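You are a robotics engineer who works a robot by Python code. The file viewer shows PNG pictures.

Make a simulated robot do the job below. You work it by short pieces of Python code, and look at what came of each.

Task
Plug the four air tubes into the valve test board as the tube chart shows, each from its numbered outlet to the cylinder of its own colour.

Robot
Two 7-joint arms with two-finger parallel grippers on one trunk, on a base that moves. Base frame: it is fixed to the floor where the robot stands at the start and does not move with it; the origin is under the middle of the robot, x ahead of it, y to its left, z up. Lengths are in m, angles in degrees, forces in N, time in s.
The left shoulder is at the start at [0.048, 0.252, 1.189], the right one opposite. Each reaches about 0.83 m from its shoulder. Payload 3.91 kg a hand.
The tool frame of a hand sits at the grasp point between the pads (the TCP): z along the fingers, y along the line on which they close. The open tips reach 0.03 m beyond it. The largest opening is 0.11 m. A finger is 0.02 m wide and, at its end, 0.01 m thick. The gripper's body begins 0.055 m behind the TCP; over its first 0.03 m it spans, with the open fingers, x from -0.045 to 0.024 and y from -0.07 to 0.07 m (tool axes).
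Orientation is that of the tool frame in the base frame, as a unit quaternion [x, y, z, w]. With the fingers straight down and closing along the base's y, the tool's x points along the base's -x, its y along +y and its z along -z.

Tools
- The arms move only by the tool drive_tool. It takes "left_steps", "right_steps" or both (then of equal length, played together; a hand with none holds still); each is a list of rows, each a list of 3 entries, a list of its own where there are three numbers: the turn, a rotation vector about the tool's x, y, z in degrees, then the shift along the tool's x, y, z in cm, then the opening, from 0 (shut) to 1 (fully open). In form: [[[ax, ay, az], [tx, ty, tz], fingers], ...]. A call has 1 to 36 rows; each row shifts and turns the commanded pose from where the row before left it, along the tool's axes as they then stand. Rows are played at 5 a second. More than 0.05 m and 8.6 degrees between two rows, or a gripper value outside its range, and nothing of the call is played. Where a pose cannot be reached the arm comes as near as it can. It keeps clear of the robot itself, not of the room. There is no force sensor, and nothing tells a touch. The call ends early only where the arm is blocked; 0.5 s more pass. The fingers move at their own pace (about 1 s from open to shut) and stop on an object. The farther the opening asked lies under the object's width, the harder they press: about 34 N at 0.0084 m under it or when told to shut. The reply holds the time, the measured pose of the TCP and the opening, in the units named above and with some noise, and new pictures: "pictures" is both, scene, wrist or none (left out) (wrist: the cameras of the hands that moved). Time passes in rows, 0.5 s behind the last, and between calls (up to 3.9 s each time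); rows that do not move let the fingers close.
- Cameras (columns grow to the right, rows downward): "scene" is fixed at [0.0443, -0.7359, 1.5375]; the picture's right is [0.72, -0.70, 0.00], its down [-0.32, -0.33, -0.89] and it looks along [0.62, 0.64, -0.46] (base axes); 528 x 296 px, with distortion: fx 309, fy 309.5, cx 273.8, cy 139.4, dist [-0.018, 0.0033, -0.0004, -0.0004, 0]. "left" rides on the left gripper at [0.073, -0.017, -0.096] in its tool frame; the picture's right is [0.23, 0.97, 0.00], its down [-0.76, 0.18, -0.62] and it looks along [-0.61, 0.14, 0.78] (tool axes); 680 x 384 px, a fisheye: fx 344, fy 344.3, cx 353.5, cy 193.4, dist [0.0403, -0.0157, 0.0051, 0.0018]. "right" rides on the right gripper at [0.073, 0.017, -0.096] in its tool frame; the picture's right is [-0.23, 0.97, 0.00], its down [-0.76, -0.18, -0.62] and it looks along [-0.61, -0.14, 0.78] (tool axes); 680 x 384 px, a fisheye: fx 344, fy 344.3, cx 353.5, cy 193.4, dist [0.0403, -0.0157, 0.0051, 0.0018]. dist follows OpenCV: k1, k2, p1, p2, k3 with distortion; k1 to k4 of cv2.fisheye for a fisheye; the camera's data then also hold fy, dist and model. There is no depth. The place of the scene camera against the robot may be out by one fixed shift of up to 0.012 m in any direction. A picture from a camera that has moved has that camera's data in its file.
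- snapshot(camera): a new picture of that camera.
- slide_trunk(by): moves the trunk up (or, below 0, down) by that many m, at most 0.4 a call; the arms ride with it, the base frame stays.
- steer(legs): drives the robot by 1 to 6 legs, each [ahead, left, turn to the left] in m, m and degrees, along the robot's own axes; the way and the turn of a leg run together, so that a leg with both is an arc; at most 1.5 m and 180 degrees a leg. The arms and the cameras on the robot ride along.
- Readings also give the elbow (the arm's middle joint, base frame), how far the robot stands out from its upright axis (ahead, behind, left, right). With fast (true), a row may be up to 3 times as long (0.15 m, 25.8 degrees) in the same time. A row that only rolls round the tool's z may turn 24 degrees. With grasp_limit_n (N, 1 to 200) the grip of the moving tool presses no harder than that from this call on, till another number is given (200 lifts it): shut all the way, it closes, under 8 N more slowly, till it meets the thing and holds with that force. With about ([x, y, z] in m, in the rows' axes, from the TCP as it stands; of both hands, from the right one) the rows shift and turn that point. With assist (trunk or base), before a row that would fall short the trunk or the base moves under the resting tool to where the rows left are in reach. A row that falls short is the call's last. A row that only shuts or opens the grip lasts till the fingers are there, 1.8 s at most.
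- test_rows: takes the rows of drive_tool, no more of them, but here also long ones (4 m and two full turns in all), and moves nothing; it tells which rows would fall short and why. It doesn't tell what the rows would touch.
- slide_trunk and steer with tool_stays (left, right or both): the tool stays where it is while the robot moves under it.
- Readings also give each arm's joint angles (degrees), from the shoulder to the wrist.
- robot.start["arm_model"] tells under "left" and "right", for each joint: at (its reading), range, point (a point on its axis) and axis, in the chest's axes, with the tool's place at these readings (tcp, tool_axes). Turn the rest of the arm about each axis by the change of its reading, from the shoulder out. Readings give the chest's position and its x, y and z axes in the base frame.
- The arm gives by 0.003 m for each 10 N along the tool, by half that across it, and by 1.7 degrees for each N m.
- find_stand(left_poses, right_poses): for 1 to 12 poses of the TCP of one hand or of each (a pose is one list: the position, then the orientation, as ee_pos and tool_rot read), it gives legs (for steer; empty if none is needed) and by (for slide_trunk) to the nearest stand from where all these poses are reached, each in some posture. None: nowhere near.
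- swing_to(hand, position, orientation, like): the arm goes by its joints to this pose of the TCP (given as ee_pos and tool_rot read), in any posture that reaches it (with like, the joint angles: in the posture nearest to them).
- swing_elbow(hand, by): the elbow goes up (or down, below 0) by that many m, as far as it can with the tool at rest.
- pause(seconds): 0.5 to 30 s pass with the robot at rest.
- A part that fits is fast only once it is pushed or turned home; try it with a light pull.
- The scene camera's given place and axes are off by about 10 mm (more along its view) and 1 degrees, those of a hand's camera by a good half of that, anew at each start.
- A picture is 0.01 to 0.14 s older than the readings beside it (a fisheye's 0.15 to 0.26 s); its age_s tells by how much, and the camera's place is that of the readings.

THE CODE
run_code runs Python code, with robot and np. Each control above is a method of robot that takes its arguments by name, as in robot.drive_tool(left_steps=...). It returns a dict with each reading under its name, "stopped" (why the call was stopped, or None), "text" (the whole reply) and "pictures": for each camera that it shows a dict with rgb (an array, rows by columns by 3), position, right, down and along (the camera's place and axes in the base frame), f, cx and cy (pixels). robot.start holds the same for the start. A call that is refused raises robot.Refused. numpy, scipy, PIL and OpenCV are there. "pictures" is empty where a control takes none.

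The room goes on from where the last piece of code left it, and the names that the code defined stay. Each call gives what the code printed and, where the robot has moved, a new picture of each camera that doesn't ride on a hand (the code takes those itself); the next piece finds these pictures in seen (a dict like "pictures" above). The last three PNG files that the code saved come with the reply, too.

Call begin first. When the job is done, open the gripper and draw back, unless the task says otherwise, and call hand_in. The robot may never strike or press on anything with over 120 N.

Request:
begin()

```text
The code runs in /workdir/runs/start0.
time: 0.0
left_ee_pos: [0.3006, -0.0031, 1.3204]
left_tool_rot: [-0.001, 1.0, -0.001, 0.002]
left_width: 0.1101
left_joint angles: [145.5, 9.5, -68.9, 94.0, -51.6, 110.1, -81.7]
left_elbow: [0.3161, 0.2773, 1.3877]
right_ee_pos: [0.3278, -0.3243, 1.3202]
right_tool_rot: [0.0, 1.0, -0.001, 0.0]
right_width: 0.1102
right_joint angles: [18.1, 130.9, 37.9, 106.5, 140.0, -102.7, 38.0]
right_elbow: [0.0849, -0.4902, 1.4191]
trunk travel left (down, up): [-0.448, 0.067]
robot x, y, heading: [-0.0005, 0.0011, 0.1]
stands out: [0.387, 0.28, 0.345, 0.573]
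chest position: [0.0291, 0.0004, 1.1959]
chest axes: [[0.9336, 0.0, -0.3583], [0.0, 1.0, 0.0], [0.3583, 0.0, 0.9336]]
at 0 s; pictures: scene
```

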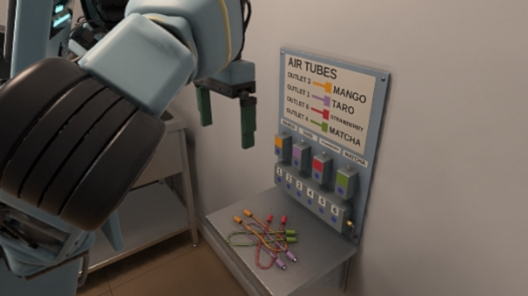

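```python
from PIL import Image
import cv2, json
print({k:v for k,v in robot.start.items() if k not in('pictures','text')})
def save(p,name,scale=1):
    im=Image.fromarray(p['rgb'])
    if scale!=1: im=im.resize((int(im.width*scale),int(im.height*scale)),Image.LANCZOS)
    im.save(name)
for c in ['scene','left','right']:
    r=robot.snapshot(camera=c)
    p=r['pictures'][c]
    print(c,{k:v for k,v in p.items() if k!='rgb'})
    save(p,c+'.png',3 if c=='scene' else 2)
```

```text
{'stopped': None, 'time': 0.0, 'left_ee_pos': [0.3006, -0.0031, 1.3204], 'left_tool_rot': [-0.001, 1.0, -0.001, 0.002], 'left_width': 0.1101, 'left_joint angles': [145.5, 9.5, -68.9, 94.0, -51.6, 110.1, -81.7], 'left_elbow': [0.3161, 0.2773, 1.3877], 'right_ee_pos': [0.3278, -0.3243, 1.3202], 'right_tool_rot': [0.0, 1.0, -0.001, 0.0], 'right_width': 0.1102, 'right_joint angles': [18.1, 130.9, 37.9, 106.5, 140.0, -102.7, 38.0], 'right_elbow': [0.0849, -0.4902, 1.4191], 'trunk travel left (down, up)': [-0.448, 0.067], 'robot x, y, heading': [-0.0005, 0.0011, 0.1], 'stands out': [0.387, 0.28, 0.345, 0.573], 'chest position': [0.0291, 0.0004, 1.1959], 'chest axes': [[0.9336, 0.0, -0.3583], [0.0, 1.0, 0.0], [0.3583, 0.0, 0.9336]], 'arm_model': {'left': {'at': [145.52, 9.48, -68.85, 94.03, -51.56, 110.05, -81.71], 'range': [[-66.0, 170.0], [-23.0, 147.0], [-147.0, 147.0], [2.0, 144.0], [-164.0, 164.0], [-115.0, 115.0], [-172.0, 172.0]], 'point': [[0.02, 0.182, 0.0], [0.02, 0.252, 0.0], [0.0758, 0.2684, 0.0812], [0.1995, 0.2792, 0.2805], [0.1913, 0.1908, 0.3324], [0.1392, -0.0033, 0.3893], [0.159, -0.0033, 0.338]], 'axis': [[0.0, -1.0, 0.0], [-0.8243, 0.0, 0.5662], [-0.5584, -0.1647, -0.813], [0.8024, -0.3559, -0.4791], [0.2492, 0.9292, -0.2728], [0.9236, -0.1433, 0.3556], [-0.3591, 0.0013, 0.9333]],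 'slides': [False, False, False, False, False, False, False], 'tcp': [0.2075, -0.0035, 0.212], 'tool_axes': [[-0.9333, -0.0009, -0.3591], [-0.0003, 1.0, -0.0016], [0.3591, -0.0013, -0.9333]]}, 'right': {'at': [18.11, 130.88, 37.9, 106.51, 139.99, -102.74, 38.0], 'range': [[-66.0, 170.0], [-23.0, 147.0], [-147.0, 147.0], [2.0, 144.0], [-164.0, 164.0], [-115.0, 115.0], [-172.0, 172.0]], 'point': [[0.02, -0.182, 0.0], [0.02, -0.252, 0.0], [-0.0003, -0.3275, 0.0621], [-0.0295, -0.4916, 0.2276], [0.0325, -0.4509, 0.2987], [0.1659, -0.3255, 0.3993], [0.1856, -0.3255, 0.348]], 'axis': [[0.0, -1.0, 0.0], [-0.9504, 0.0, -0.3109], [-0.2035, -0.7561, 0.622], [-0.7693, 0.5164, 0.3762], [0.6385, 0.6002, 0.4817], [0.5745, -0.7882, 0.2207], [0.3588, 0.0001, -0.9334]], 'slides': [False, False, False, False, False, False, False], 'tcp': [0.2341, -0.3255, 0.222], 'tool_axes': [[-0.9334, 0.0002, -0.3588], [0.0002, 1.0, 0.0002], [0.3588, 0.0001, -0.9334]]}}}
scene {'position': array([ 0.0443, -0.7359,  1.5375]), 'right': array([ 0.7169, -0.6971,  0.    ]), 'down': array([-0.3213, -0.3305, -0.8874]), 'along': array([ 0.6187,  0.6362, -0.4609]), 'f': 309.0, 'cx': 273.8, 'cy': 139.4, 'fy': 309.5, 'dist': array([-0.018 ,  0.0033, -0.0004, -0.0004,  0.    ]), 'model': 'radial', 'age_s': 0.053}
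left {'position': array([ 0.2265, -0.0206,  1.4162]), 'right': array([-0.2279,  0.9736, -0.002 ]), 'down': array([0.7606, 0.1794, 0.624 ]), 'along': array([ 0.6078,  0.1408, -0.7815]), 'f': 344.0, 'cx': 353.5, 'cy': 193.4, 'fy': 344.3, 'dist': array([ 0.0403, -0.0157,  0.0051,  0.0018]), 'model': 'fisheye', 'age_s': 0.227}
right {'position': array([ 0.2546, -0.308 ,  1.4165]), 'right': array([ 2.277e-01,  9.738e-01, -5.000e-04]), 'down': array([ 0.7613, -0.1776,  0.6236]), 'along': array([ 0.6071, -0.1424, -0.7817]), 'f': 344.0, 'cx': 353.5, 'cy': 193.4, 'fy': 344.3, 'dist': array([ 0.0403, -0.0157,  0.0051,  0.0018]), 'model': 'fisheye', 'age_s': 0.168}
at 0 s; pictures: scene.png, left.png, right.png
```

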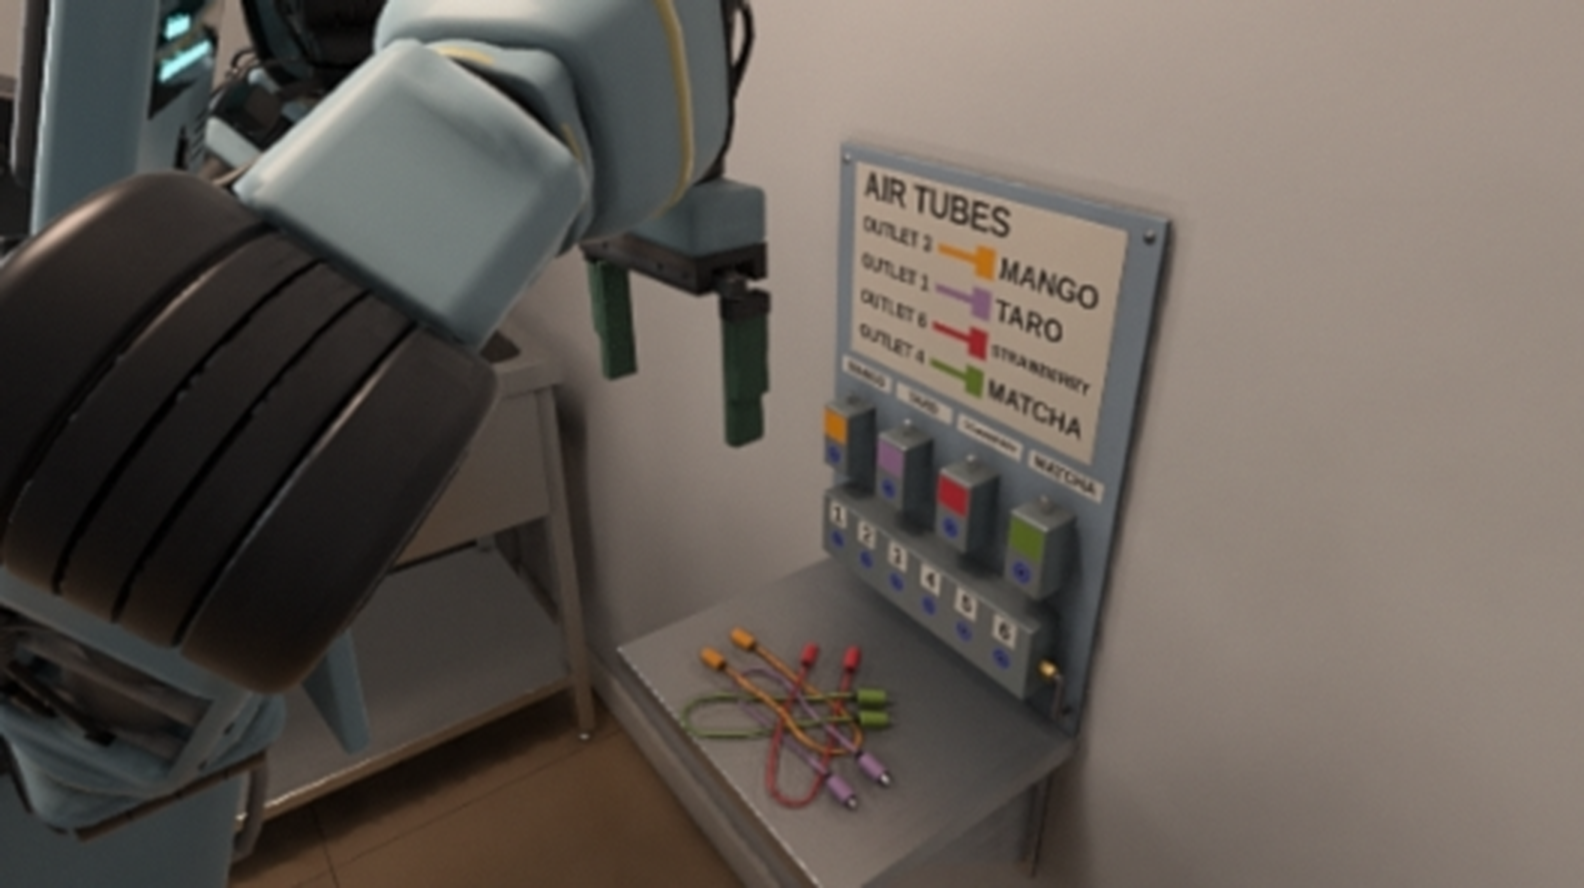

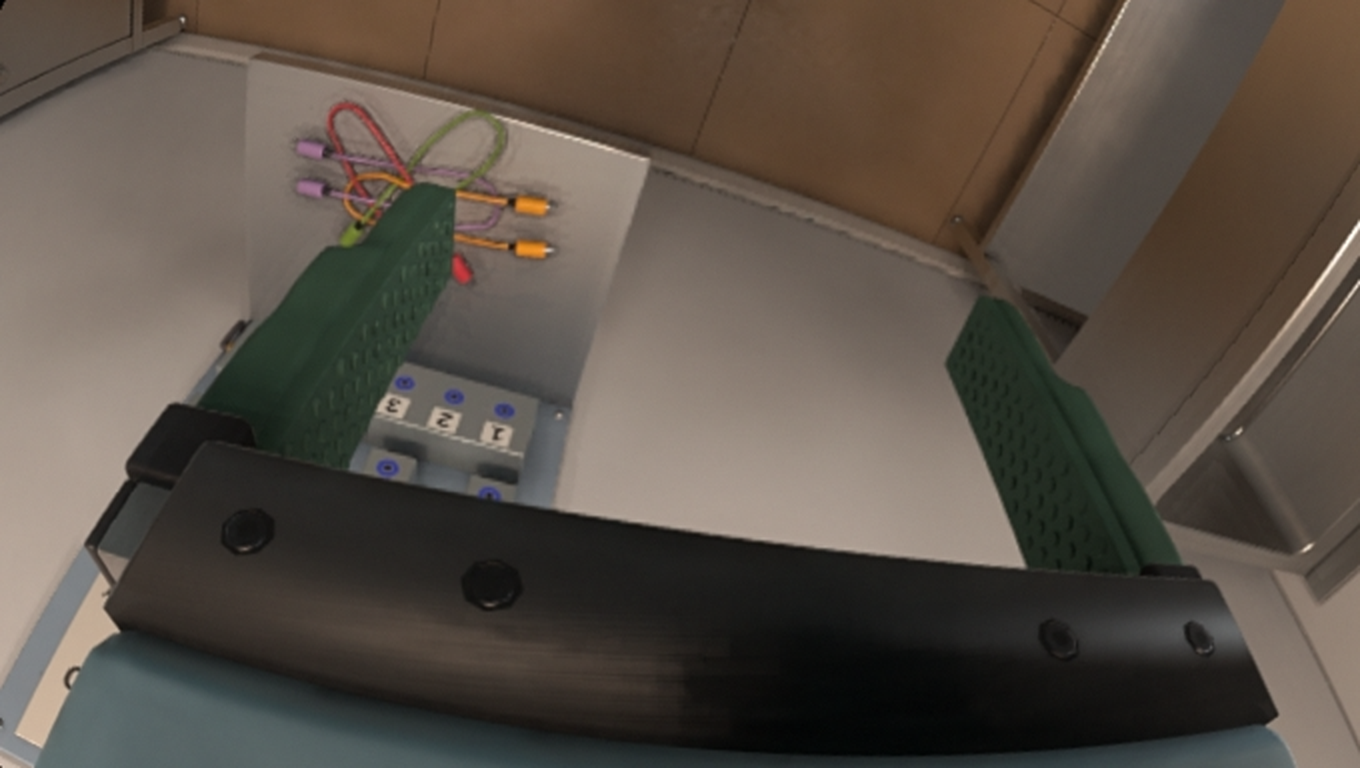

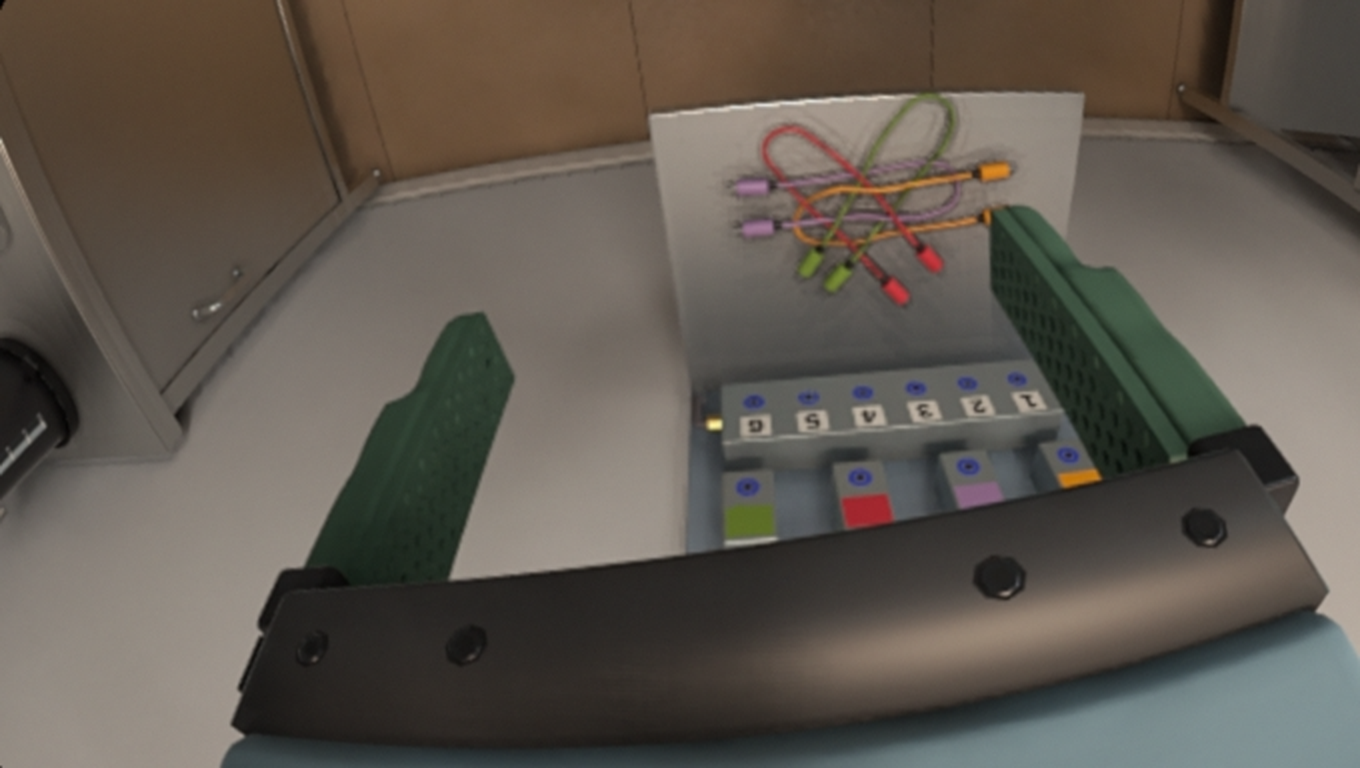

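```python
from scipy.spatial.transform import Rotation as Rot
from scipy.optimize import least_squares
np.set_printoptions(precision=4,suppress=True,linewidth=160)
def camR(p):
    M=np.array([p['right'],p['down'],p['along']]).T
    U,_,Vt=np.linalg.svd(M); return U@Vt
def Kmat(p): return np.array([[p['f'],0,p['cx']],[0,p['fy'],p['cy']],[0,0,1.]])
def ray(p,uv):
    pt=np.array(uv,float).reshape(-1,1,2)
    if p['model']=='fisheye':
        x=(pt[0,0,0]-p['cx'])/p['f']; y=(pt[0,0,1]-p['cy'])/p['fy']
        td=np.hypot(x,y); k=p['dist']; t=td
        for i in range(20):
            t=td/(1+k[0]*t**2+k[1]*t**4+k[2]*t**6+k[3]*t**8)
        s=np.sin(t)/max(td,1e-9)
        d=np.array([x*s,y*s,np.cos(t)])
    else:
        n=cv2.undistortPoints(pt,Kmat(p),np.array(p['dist']))[0,0]
        d=np.array([n[0],n[1],1.]); d/=np.linalg.norm(d)
    return np.array(p['position']),camR(p)@d
def proj(p,X):
    X=np.atleast_2d(np.array(X,float)); c=(X-p['position'])@camR(p)
    if p['model']=='fisheye':
        r=np.hypot(c[:,0],c[:,1]); t=np.arctan2(r,c[:,2]); k=p['dist']
        td=t*(1+k[0]*t**2+k[1]*t**4+k[2]*t**6+k[3]*t**8)
        s=td/np.maximum(r,1e-9)
        return np.c_[p['f']*c[:,0]*s+p['cx'],p['fy']*c[:,1]*s+p['cy']]
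    return cv2.projectPoints(c,np.zeros(3),np.zeros(3),Kmat(p),np.array(p['dist']))[0][:,0]
def tri(obs):
    A=np.zeros((3,3));b=np.zeros(3)
    for p,uv in obs:
        o,d=ray(p,uv);M=np.eye(3)-np.outer(d,d);A+=M;b+=M@o
    X=np.linalg.solve(A,b)
    return X,[np.round(proj(p,X)[0]-uv,1) for p,uv in obs]
def onplane(p,uv,ax,val):
    o,d=ray(p,uv);return o+d*(val-o[ax])/d[ax]
def snap(c): return robot.snapshot(camera=c)['pictures'][c]
S0,L0,R0=snap('scene'),snap('left'),snap('right')
def T(s=None,l=None,r=None):
    o=[]
    if s:o.append((S0,np.array(s)/3))
    if l:o.append((L0,np.array(l)/2))
    if r:o.append((R0,np.array(r)/2))
    return tri(o)
print('o1',T((838,538),(504,410),(1017,379)))
print('o2',T((866,558),(454,397),(967,383)))
print('o3',T((896,581),(404,383),(916,388)))
print('o6',T((1002,657),None,(754,401)))
print('cM',T((833,454),(489,494),(1068,455)))
print('cT',T((888,487),(387,467),(968,466)))
print('cG',T((1021,571),None,(748,487)))
print('shelf corner L',T((618,650),(649,158),(1083,93)))
print('shelf corner R',T(None,(249,58),(650,115)))
print('orange1',T((713,658),(531,205),(994,171)))
print('purple1',T((840,789),(311,149),(751,187)))
print('purple2',T((872,768),(311,188),(757,228)))
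```

```text
o1 (array([ 0.6797, -0.1131,  0.9287]), [array([ 0.6, -2.2]), array([1.2, 0.9]), array([-3.1, -4.2])])
o2 (array([ 0.6739, -0.1631,  0.9289]), [array([ 0.7, -2.2]), array([1.3, 0.5]), array([-2.9, -3.8])])
o3 (array([ 0.6679, -0.2133,  0.9289]), [array([ 0.7, -2.6]), array([1.6, 0.4]), array([-3.4, -4. ])])
o6 (array([ 0.6651, -0.3587,  0.9127]), [array([ 1.3, -1.6]), array([-0.1, -3.2])])
cM (array([ 0.6795, -0.1033,  1.0354]), [array([ 0.5, -2.2]), array([0.9, 0.9]), array([-2.9, -4.4])])
cT (array([ 0.6697, -0.1933,  1.0359]), [array([ 0.3, -2.1]), array([1.2, 0.6]), array([-3.2, -3.6])])
cG (array([ 0.6617, -0.3691,  1.0247]), [array([ 1.2, -1.8]), array([-0.2, -3.6])])
shelf corner L (array([ 0.4362, -0.0204,  0.8513]), [array([ 1.5, -2.2]), array([1.8, 1.6]), array([-3.5, -5.4])])
shelf corner R (array([ 0.3905, -0.3877,  0.8768]), [array([-0.1,  2.7]), array([-0.9, -2.8])])
orange1 (array([ 0.494 , -0.1144,  0.865 ]), [array([ 1.3, -2.4]), array([1.8, 1.2]), array([-3.5, -5. ])])
purple1 (array([ 0.4712, -0.3274,  0.8631]), [array([ 1.6, -3. ]), array([2.4, 0.4]), array([-3.9, -4.4])])
purple2 (array([ 0.5108, -0.3301,  0.8619]), [array([ 1.6, -3.2]), array([2.3, 0.1]), array([-3.8, -4.4])])
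at 0 s; pictures: none, as the robot has not moved
```

```python
r=robot.snapshot(camera='right'); print(r.keys()); print(r['text'])
rs=[robot.pause(seconds=0.5) for i in range(4)]
for r in rs: print(r['time'],r['right_ee_pos'],r['right_tool_rot'],r['right_width'],r['right_joint angles'])
ST={}
def upd(r):
    for k,v in r.items():
        if k not in('pictures','text'): ST[k]=v
    if r.get('stopped'): print('STOPPED:',r['stopped'])
    return r
upd(rs[-1])
def pose(h): return np.array(ST[h+'_ee_pos']),Rot.from_quat(ST[h+'_tool_rot']).as_matrix()
def Rtool(yaw=0,tilt=0,roll=0):
    # fingers down, camera behind; tilt leans fingers toward heading yaw; roll about heading axis
    B=np.diag([-1.,1,-1])
    return Rot.from_euler('z',yaw,degrees=True).as_matrix()@Rot.from_euler('x',roll,degrees=True).as_matrix()@Rot.from_euler('y',-tilt,degrees=True).as_matrix()@B
def mkrows(p0,R0_,p1,R1,g,step=0.03,astep=6,n=None):
    rv=Rot.from_matrix(R0_.T@R1).as_rotvec()
    if n is None: n=int(max(1,np.ceil(np.linalg.norm(p1-p0)/step),np.ceil(np.degrees(np.linalg.norm(rv))/astep)))
    rows=[];Rc=R0_.copy()
    for i in range(n):
        d=Rc.T@((p1-p0)/n)
        rows.append([list(map(float,np.degrees(rv/n))),list(map(float,d*100)),float(g)])
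        Rc=Rc@Rot.from_rotvec(rv/n).as_matrix()
    return rows
p,R=pose('right')
print(Rtool(0,35))
for tp,tR in [([0.45,-0.25,1.1],Rtool(0,0)),([0.55,-0.25,1.1],Rtool(0,35)),([0.63,-0.36,0.95],Rtool(0,35))]:
    print(robot.test_rows(right_steps=mkrows(p,R,np.array(tp),tR,1))['text'])
```

```text
dict_keys(['stopped', 'text', 'taken', 'pictures'])
taken
0.5 [0.3278, -0.3243, 1.3203] [0.0, 1.0, -0.001, 0.0] 0.1102 [18.1, 130.9, 37.9, 106.5, 140.0, -102.7, 38.0]
1.0 [0.3278, -0.3243, 1.3202] [0.0, 1.0, -0.001, 0.0] 0.1102 [18.1, 130.9, 37.9, 106.5, 140.0, -102.7, 38.0]
1.5 [0.3278, -0.3243, 1.3202] [0.0, 1.0, -0.001, 0.0] 0.1102 [18.1, 130.9, 37.9, 106.5, 140.0, -102.7, 38.0]
2.0 [0.3278, -0.3243, 1.3202] [0.0, 1.0, -0.001, 0.0] 0.1102 [18.1, 130.9, 37.9, 106.5, 140.0, -102.7, 38.0]
[[-0.8192  0.      0.5736]
 [ 0.      1.      0.    ]
 [-0.5736  0.     -0.8192]]
every row is in reach
every row is in reach
every row is in reach
at 2 s; pictures: scene
```

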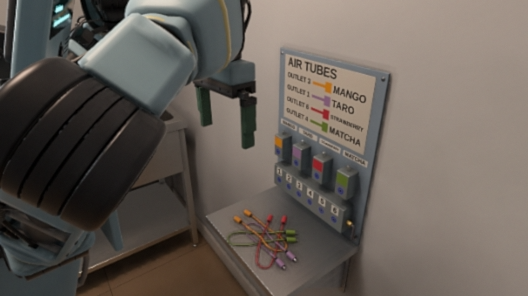

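```python
GR={'left':1.0,'right':1.0}
def drive(h,rows,**kw):
    r=robot.drive_tool(**{h+'_steps':rows},**kw); upd(r); return r
def move(h,p1,R1=None,g=None,step=0.03,astep=6,n=None,verbose=True,**kw):
    p0,R0_=pose(h); p1=np.array(p1,float)
    if R1 is None: R1=R0_
    if g is not None: GR[h]=g
    rows=mkrows(p0,R0_,p1,R1,GR[h],step,astep,n)
    for i in range(0,len(rows),36):
        r=drive(h,rows[i:i+36],**kw)
        if r.get('stopped'): break
    p,R=pose(h)
    if verbose: print(h,'at',p,'err mm',np.round((p-p1)*1000,1),'ang',round(np.degrees(Rot.from_matrix(R.T@R1).magnitude()),2),'w',ST[h+'_width'],'t',ST['time'])
    return r
VIEWS=[]
def look(h,name=None,scale=2,wait=True):
    if wait: upd(robot.pause(seconds=0.5))
    p=snap(h); p['tool']=pose(h); p['hand']=h; p['width']=ST[h+'_width']
    VIEWS.append(p)
    if name:
        save(p,name,scale)
    return p
move('right',[0.45,-0.23,1.10],Rtool(0,0))
look('right','a.png')
move('right',[0.50,-0.23,1.00],Rtool(0,-20))
look('right','b.png')
print(ST['right_joint angles'],ST['right_elbow'],ST['chest position'])
```

```text
right at [ 0.4518 -0.233   1.0979] err mm [ 1.8 -3.  -2.1] ang 0.11 w 0.1102 t 4.3
right at [ 0.4974 -0.2283  1.0008] err mm [-2.6  1.7  0.8] ang 0.35 w 0.1102 t 6.7
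[-50.3, 146.8, 59.1, 84.0, 122.3, -86.7, 41.0] [0.3333, -0.4149, 1.2645] [0.0313, -0.0004, 1.1941]
at 7 s; pictures: scene, a.png, b.png
```

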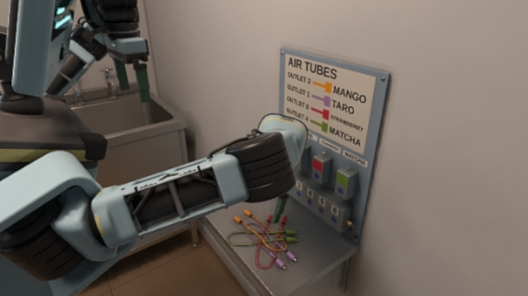

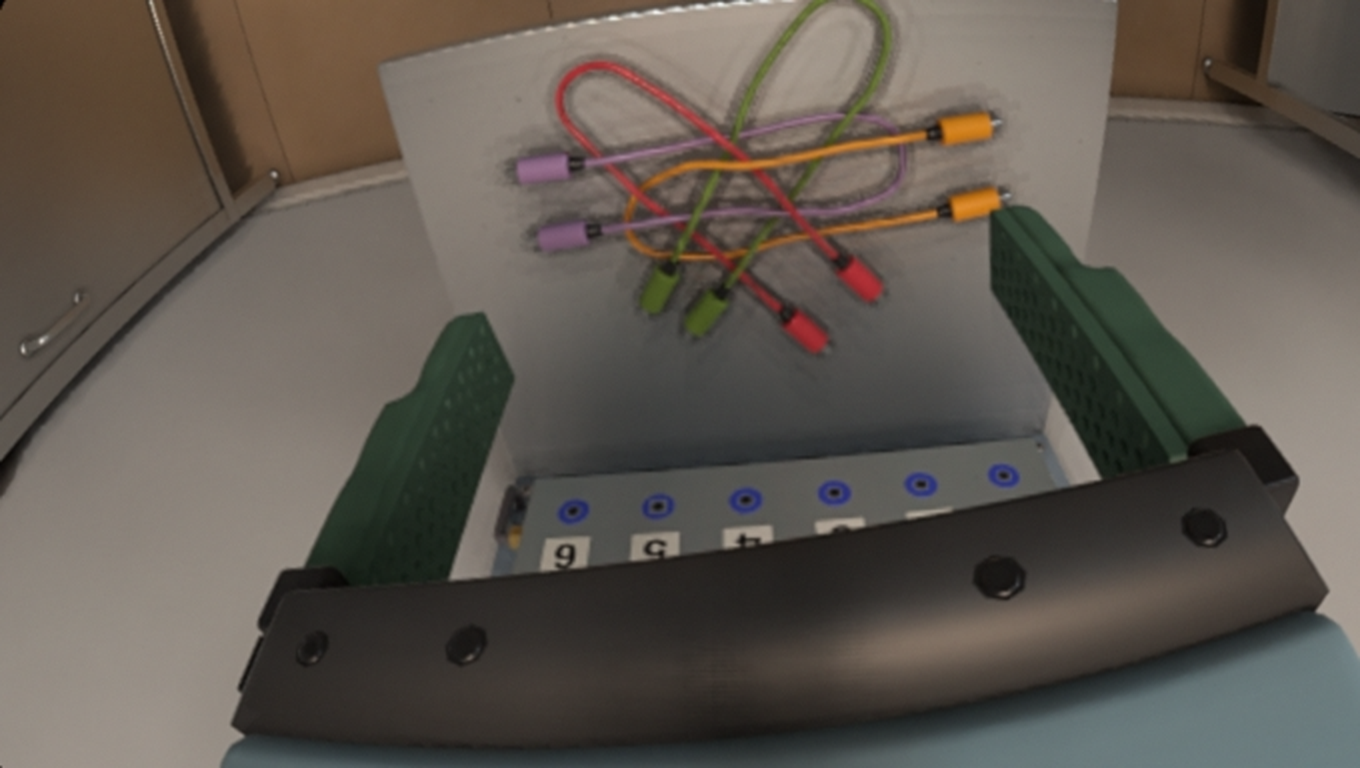

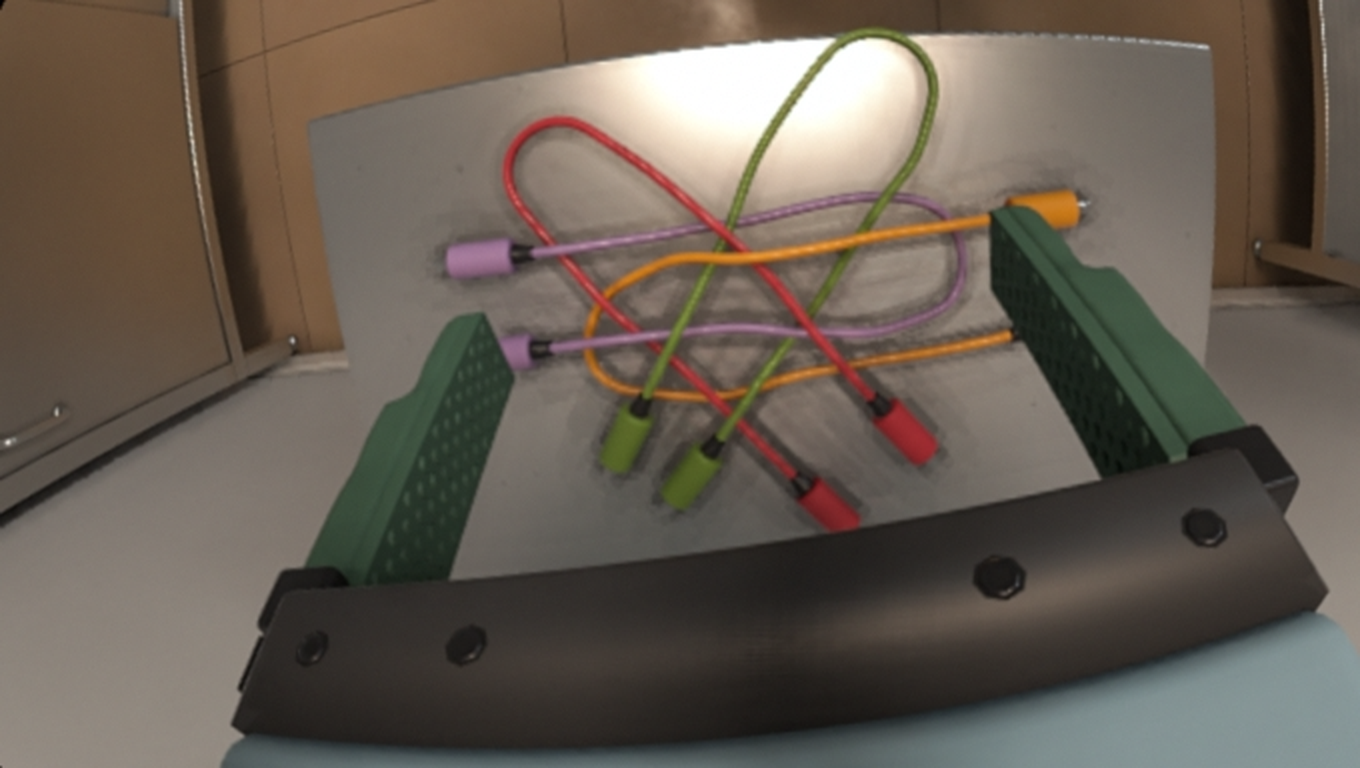

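```python
move('right',[0.48,-0.23,1.08],Rtool(0,20))
look('right','a.png')
move('right',[0.50,-0.23,1.15],Rtool(0,55))
look('right','b.png')
print(ST['right_joint angles'],ST['right_elbow'],ST['chest position'])
move('right',[0.50,-0.23,1.25],Rtool(0,65))
look('right','c.png')
print(ST['right_joint angles'],ST['right_elbow'],ST['chest position'])
```

```text
right at [ 0.4836 -0.2302  1.0807] err mm [ 3.6 -0.2  0.7] ang 0.26 w 0.1102 t 9.6
right at [ 0.4993 -0.2298  1.1509] err mm [-0.7  0.2  0.9] ang 0.12 w 0.1102 t 11.8
[-27.4, 126.5, 57.4, 134.5, 51.6, -67.1, 91.4] [0.2219, -0.5047, 1.324] [0.0286, 0.0008, 1.1975]
right at [ 0.499  -0.2326  1.25  ] err mm [-1.  -2.6  0. ] ang 0.4 w 0.1102 t 13.5
[-17.3, 125.1, 62.2, 132.5, 56.4, -68.2, 86.3] [0.193, -0.5063, 1.347] [0.0309, 0.0004, 1.1949]
at 14 s; pictures: scene, a.png, b.png, c.png
```

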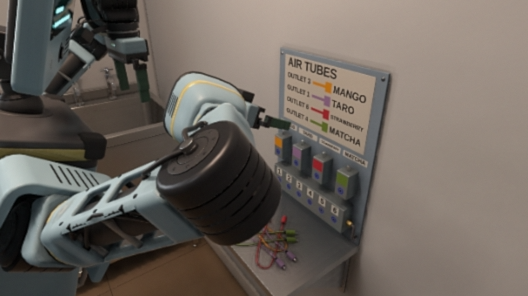

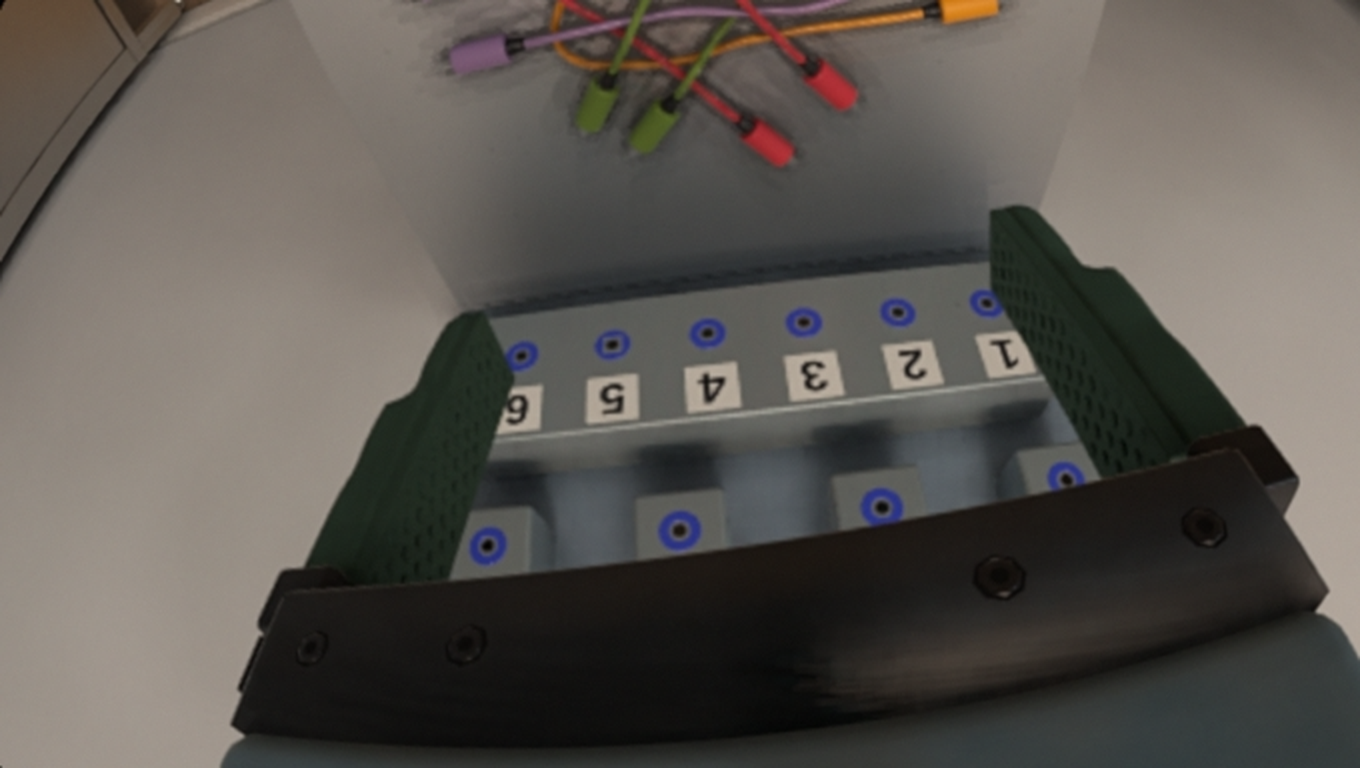

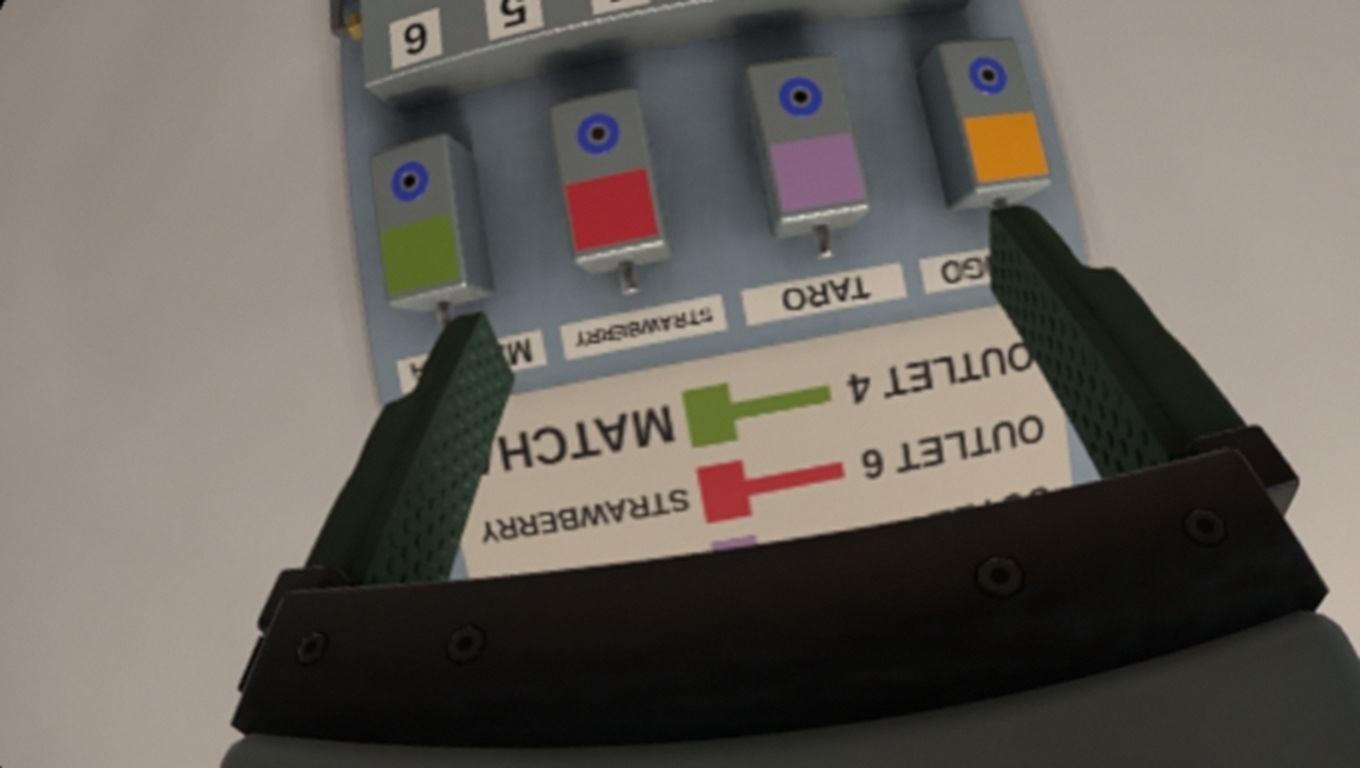

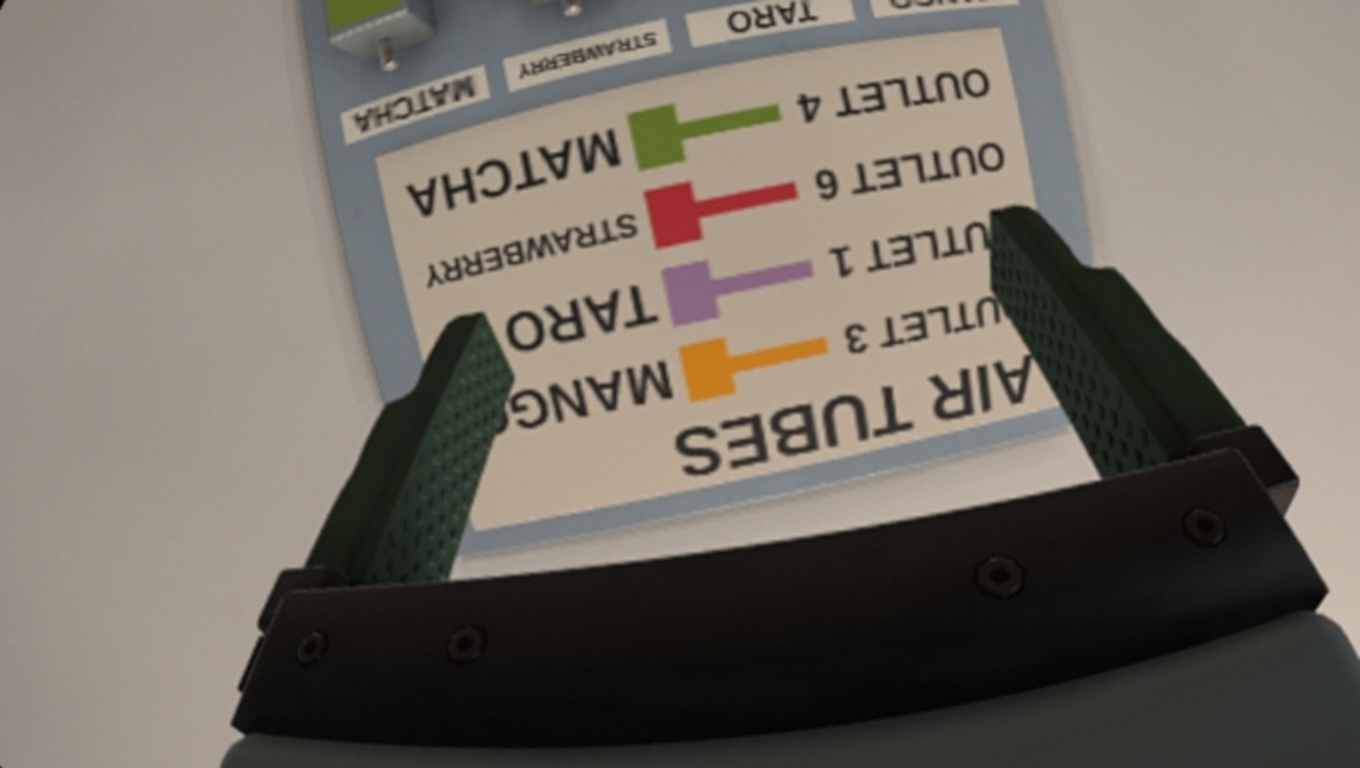

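```python
cal=[([0.52,-0.23,1.06],Rtool(0,35)),([0.58,-0.16,1.03],Rtool(0,35)),([0.56,-0.32,1.04],Rtool(25,35)),([0.58,-0.31,1.02],Rtool(0,35)),([0.55,-0.17,1.04],Rtool(-20,30)),([0.55,-0.25,1.03],Rtool(0,35,25)),([0.55,-0.22,1.03],Rtool(0,35,-20)),([0.57,-0.24,0.99],Rtool(0,25))]
ims=[]
for tp,tR in cal:
    p,R=pose('right')
    t=robot.test_rows(right_steps=mkrows(p,R,np.array(tp),tR,1))['text']
    if 'every row' not in t: print(tp,t); continue
    move('right',tp,tR)
    v=look('right'); ims.append(v['rgb'])
    print(ST['right_joint angles'],ST['right_elbow'],ST['chest position'])
def grid(ims,nc,name):
    ims=list(ims)
    while len(ims)%nc: ims.append(np.zeros_like(ims[0]))
    Image.fromarray(np.vstack([np.hstack(ims[i:i+nc]) for i in range(0,len(ims),nc)])).save(name)
grid(ims,2,'a.png')
```

```text
right at [ 0.5182 -0.2306  1.0593] err mm [-1.8 -0.6 -0.7] ang 0.59 w 0.1102 t 15.9
[-34.4, 131.7, 54.5, 122.3, 67.8, -60.4, 80.1] [0.257, -0.4855, 1.3042] [0.0307, 0.0003, 1.193]
right at [ 0.5812 -0.1593  1.0295] err mm [ 1.2  0.7 -0.5] ang 0.2 w 0.1102 t 17.7
[-45.6, 146.7, 61.2, 106.6, 67.1, -60.2, 82.1] [0.3238, -0.4124, 1.28] [0.0324, -0.0006, 1.1915]
right at [ 0.561  -0.3185  1.0388] err mm [ 1.   1.5 -1.2] ang 0.28 w 0.1102 t 20.0
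[-39.7, 117.2, 55.8, 107.3, 88.1, -44.8, 20.4] [0.2132, -0.539, 1.2512] [0.0318, 0.0002, 1.1902]
right at [ 0.5792 -0.3113  1.0219] err mm [-0.8 -1.3  1.9] ang 0.51 w 0.1102 t 22.0
[-43.8, 125.4, 55.7, 108.0, 67.5, -52.7, 63.1] [0.2504, -0.5085, 1.2609] [0.0305, -0.0002, 1.1943]
STOPPED: stopped in row 5 (left hand): the arm was blocked (arm near the robot's body); the commanded pose is now the measured one
right at [ 0.5494 -0.172   1.0388] err mm [-0.6 -2.  -1.2] ang 0.19 w 0.1102 t 24.7
[-46.5, 146.6, 68.3, 108.3, 73.3, -77.3, 97.1] [0.3293, -0.4112, 1.2742] [0.0343, -0.0014, 1.1848]
right at [ 0.5497 -0.2509  1.0326] err mm [-0.3 -0.9  2.6] ang 0.07 w 0.1102 t 27.4
[-49.8, 119.3, 62.5, 114.2, 73.2, -38.5, 71.0] [0.228, -0.5282, 1.2411] [0.0293, -0.0001, 1.1992]
right at [ 0.5503 -0.2187  1.0264] err mm [ 0.3  1.3 -3.6] ang 0.53 w 0.1102 t 30.6
[-44.0, 144.3, 57.9, 113.9, 61.0, -75.7, 77.5] [0.3162, -0.425, 1.2862] [0.0317, -0.0002, 1.192]
right at [ 0.5706 -0.241   0.9914] err mm [ 0.6 -1.   1.4] ang 0.24 w 0.1102 t 32.4
[-49.7, 135.9, 61.2, 104.4, 75.6, -59.5, 65.7] [0.2957, -0.4674, 1.2488] [0.0317, -0.0002, 1.192]
at 33 s; pictures: scene, a.png
```

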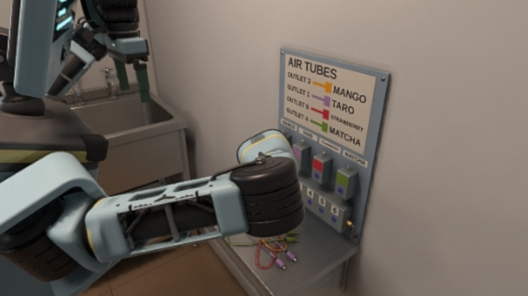

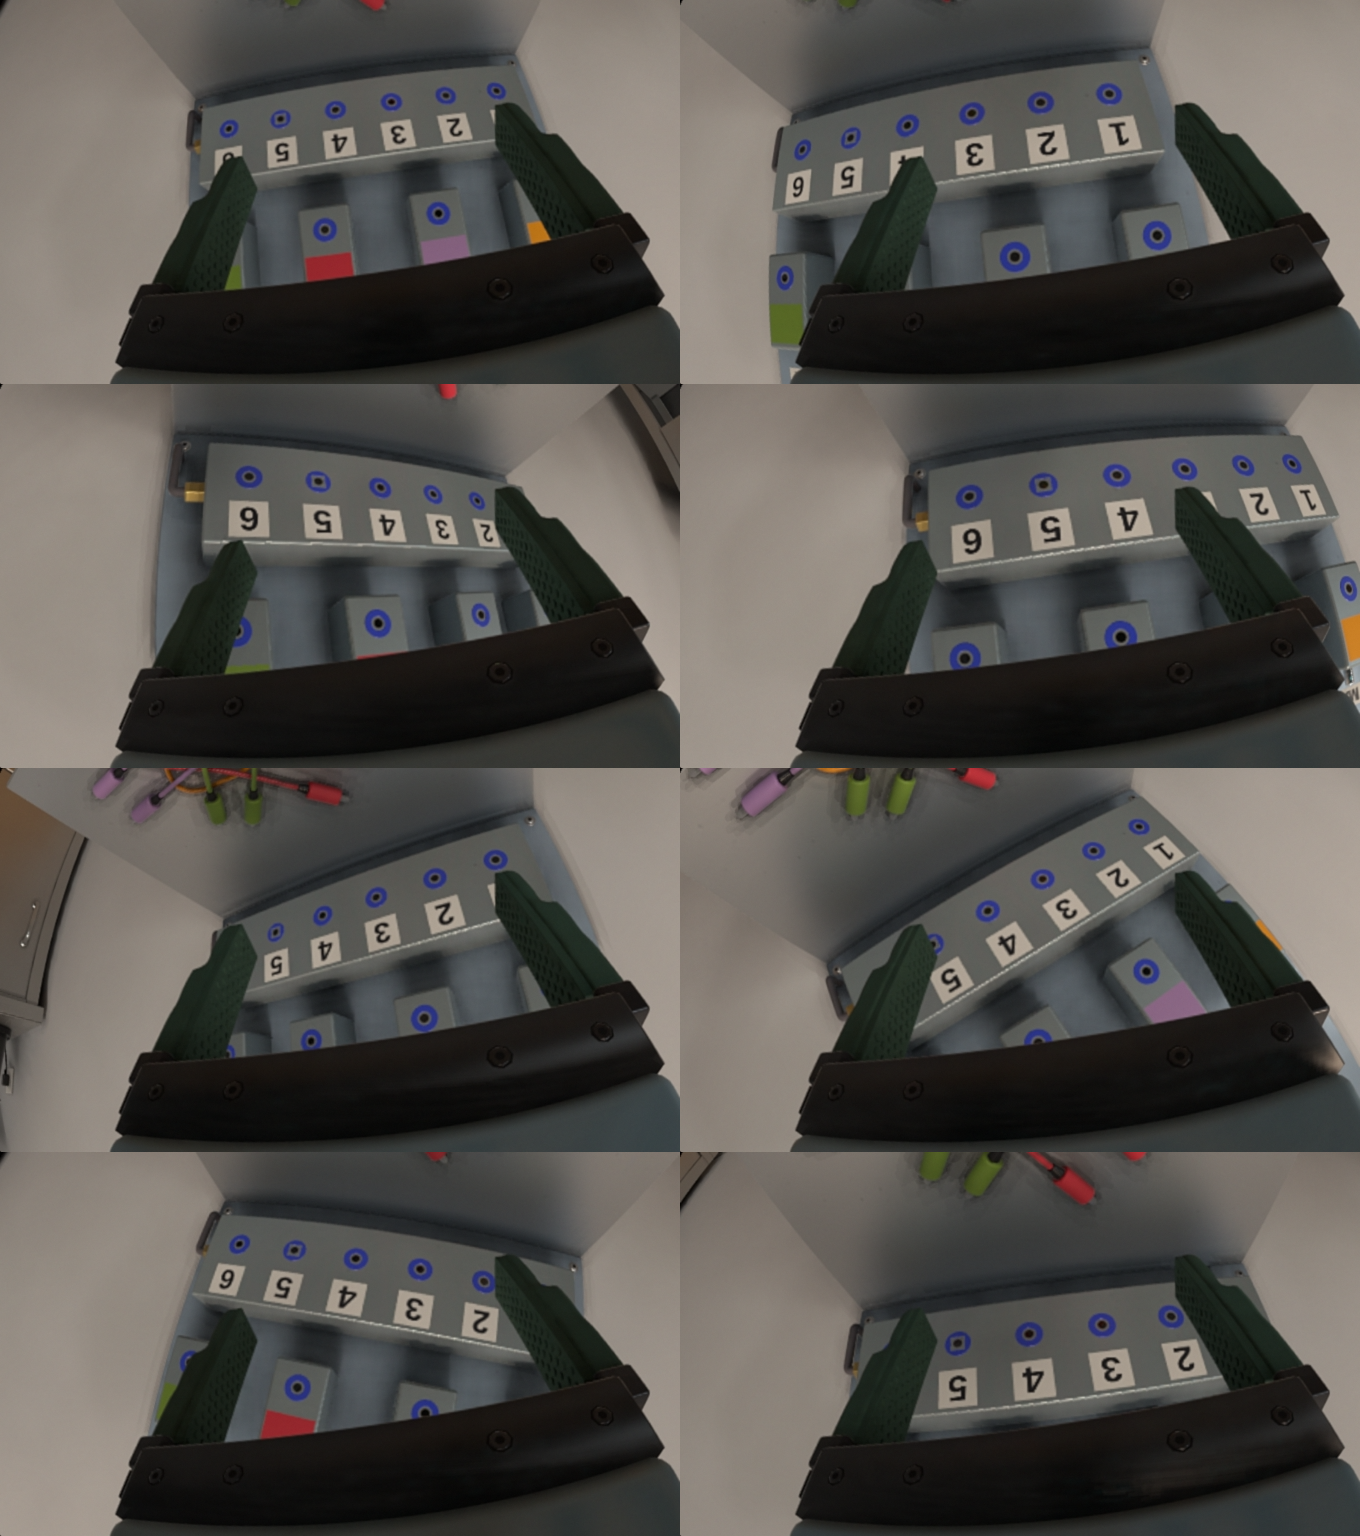

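```python
from scipy import ndimage as ndi
def rings(p):
    im=p['rgb'].astype(float)
    b=im[...,2]-(im[...,0]+im[...,1])/2
    m=b>38
    lab,n=ndi.label(m); out=[]
    for i in range(1,n+1):
        mi=lab==i
        if mi.sum()<40: continue
        f=ndi.binary_fill_holes(mi)
        if f.sum()-mi.sum()<6: continue
        cnt=cv2.findContours(f.astype(np.uint8),cv2.RETR_EXTERNAL,cv2.CHAIN_APPROX_NONE)[0][0]
        e=cv2.fitEllipse(cnt)
        ar=np.pi*(e[1][0]+1)*(e[1][1]+1)/4
        # ellipse quality
        c=cnt[:,0,:]-np.array(e[0]); a=np.radians(e[2]); u=c@np.array([np.cos(a),np.sin(a)]); v=c@np.array([-np.sin(a),np.cos(a)])
        q=np.abs(np.hypot(u/(e[1][0]/2),v/(e[1][1]/2))-1).max()*min(e[1])/2
        # subpixel: weighted filled area
        dil=ndi.binary_dilation(f,iterations=2); core=ndi.binary_erosion(f,iterations=2)
        pk=np.percentile(b[mi],70); bg=np.median(b[ndi.binary_dilation(f,iterations=4)&~dil])
        w=np.clip((b-bg)/(pk-bg),0,1)*dil; w[core]=1
        cy,cx=ndi.center_of_mass(w)
        out.append((cx,cy,q,2*np.sqrt(w.sum()/np.pi)))
    return out
P0={}
for i in range(6): P0['o%d'%(i+1)]=np.array([0.675-0.002*i,-0.113-0.05*i,0.928])
for i,k in enumerate(['cO','cP','cR','cG']): P0[k]=np.array([0.675-0.0036*i,-0.103-0.09*i,1.035])
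OBS=[]
for vi,v in enumerate(VIEWS):
    rr=rings(v); s=''
    for cx,cy,q,dia in rr:
        if q>1.0: continue
        ds={k:np.linalg.norm(proj(v,X)[0]-[cx,cy]) for k,X in P0.items()}
        k=min(ds,key=ds.get)
        s+=' %s(%.0f)'%(k,ds[k]); OBS.append((vi,k,np.array([cx,cy]),dia))
    print(vi,len(rr),s)
```

```text
0 5  o1(9) o2(6) o3(4) o4(1) o6(4)
1 0 
2 9  o2(8) o3(6) o4(3) o5(1) o6(3) cR(3) cG(3)
3 4  cO(11) cP(10) cR(7) cG(3)
4 0 
5 8  o1(12) o2(11) o3(9) o4(6) o5(3) o6(3) cP(9) cR(7)
6 9  o1(15) o2(13) o3(9) o4(5) o5(3) o6(6) cO(11) cP(10) cG(8)
7 7  o6(7) o5(9) o4(10) o3(10) o2(10) cP(9) cR(12)
8 7  o1(16) o2(15) o3(14) o4(12) o5(8) o6(3) cO(14)
9 7  o1(15) o2(12) o3(8) o4(6) o5(6) cP(10)
10 5  o1(16) o2(14) o3(12) o4(9) cP(13)
11 6  o6(5) o5(3) o4(6) o3(9) o2(11) cR(6)
12 4  o2(13) o3(11) o4(7) o5(5)
at 33 s; pictures: none, as the robot has not moved
```

```python
CAM={'right':np.zeros(6),'left':np.zeros(6)}
def corr(v,x=None):
    if x is None: x=CAM[v['hand']]
    R=camR(v); q=dict(v)
    R2=R@Rot.from_rotvec(x[:3]).as_matrix()
    q['position']=np.array(v['position'])+R@x[3:6]
    q['right'],q['down'],q['along']=R2.T
    return q
keys=list(P0)
def res(x):
    r=[]
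    cv={}
    for vi,k,uv,d in OBS:
        if vi not in cv: cv[vi]=corr(VIEWS[vi],x[:6])
        i=keys.index(k)
        r+=list(proj(cv[vi],x[6+3*i:9+3*i])[0]-uv)
    r+=list(x[3:6]/0.006*0.3)
    return np.array(r)
x0=np.r_[np.zeros(6),np.concatenate([P0[k] for k in keys])]
s=least_squares(res,x0,loss='soft_l1',f_scale=0.5)
print('rms',np.sqrt(np.mean(s.fun**2)),np.degrees(s.x[:3]),s.x[3:6]*1000)
cov=np.linalg.inv(s.jac.T@s.jac)*np.mean(s.fun**2); print(np.sqrt(np.diag(cov))[:9]*1000)
PORT={k:s.x[6+3*i:9+3*i] for i,k in enumerate(keys)}
for k in keys: print(k,PORT[k])
CAM['right']=s.x[:6].copy()
rr=s.fun[:-3].reshape(-1,2)
for vi in sorted(set(o[0] for o in OBS)):
    m=[i for i,o in enumerate(OBS) if o[0]==vi]; print(vi,rr[m].mean(0),rr[m].std(0))
v=VIEWS[6];p,R=v['tool'];print(R.T@(v['position']-p))
```

```text
rms 0.43136537527489893 [-0.3468 -0.0695 -0.7952] [-5.3538 -1.4457 -3.7126]
[1.3288 1.4188 0.9377 0.5077 0.4658 0.3677 0.8504 0.4287 0.5957]
o1 [ 0.679  -0.1164  0.9348]
o2 [ 0.6733 -0.1662  0.9353]
o3 [ 0.6674 -0.2161  0.9359]
o4 [ 0.6616 -0.2659  0.9365]
o5 [ 0.6556 -0.3155  0.9372]
o6 [ 0.6506 -0.3652  0.9374]
cO [ 0.6781 -0.1054  1.04  ]
cP [ 0.6697 -0.1946  1.0407]
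cR [ 0.659  -0.2846  1.0416]
cG [ 0.6501 -0.375   1.0422]
0 [ 0.0046 -0.4727] [0.1059 0.0976]
2 [-0.3147  0.6266] [0.0658 0.0907]
3 [ 0.511  -0.1531] [0.2965 0.1066]
5 [ 0.3955 -0.1265] [0.2585 0.2168]
6 [-0.5514  0.1564] [0.4366 0.2101]
7 [0.0892 0.5783] [0.1453 0.3629]
8 [-0.6164 -0.2268] [0.268  0.0492]
9 [0.3015 0.3159] [0.2381 0.4465]
10 [ 0.0131 -0.2231] [0.1382 0.2361]
11 [ 0.1111 -0.2256] [0.2121 0.2027]
12 [ 0.383  -0.2396] [0.1411 0.0391]
[ 0.0721  0.0164 -0.0953]
at 33 s; pictures: none, as the robot has not moved
```

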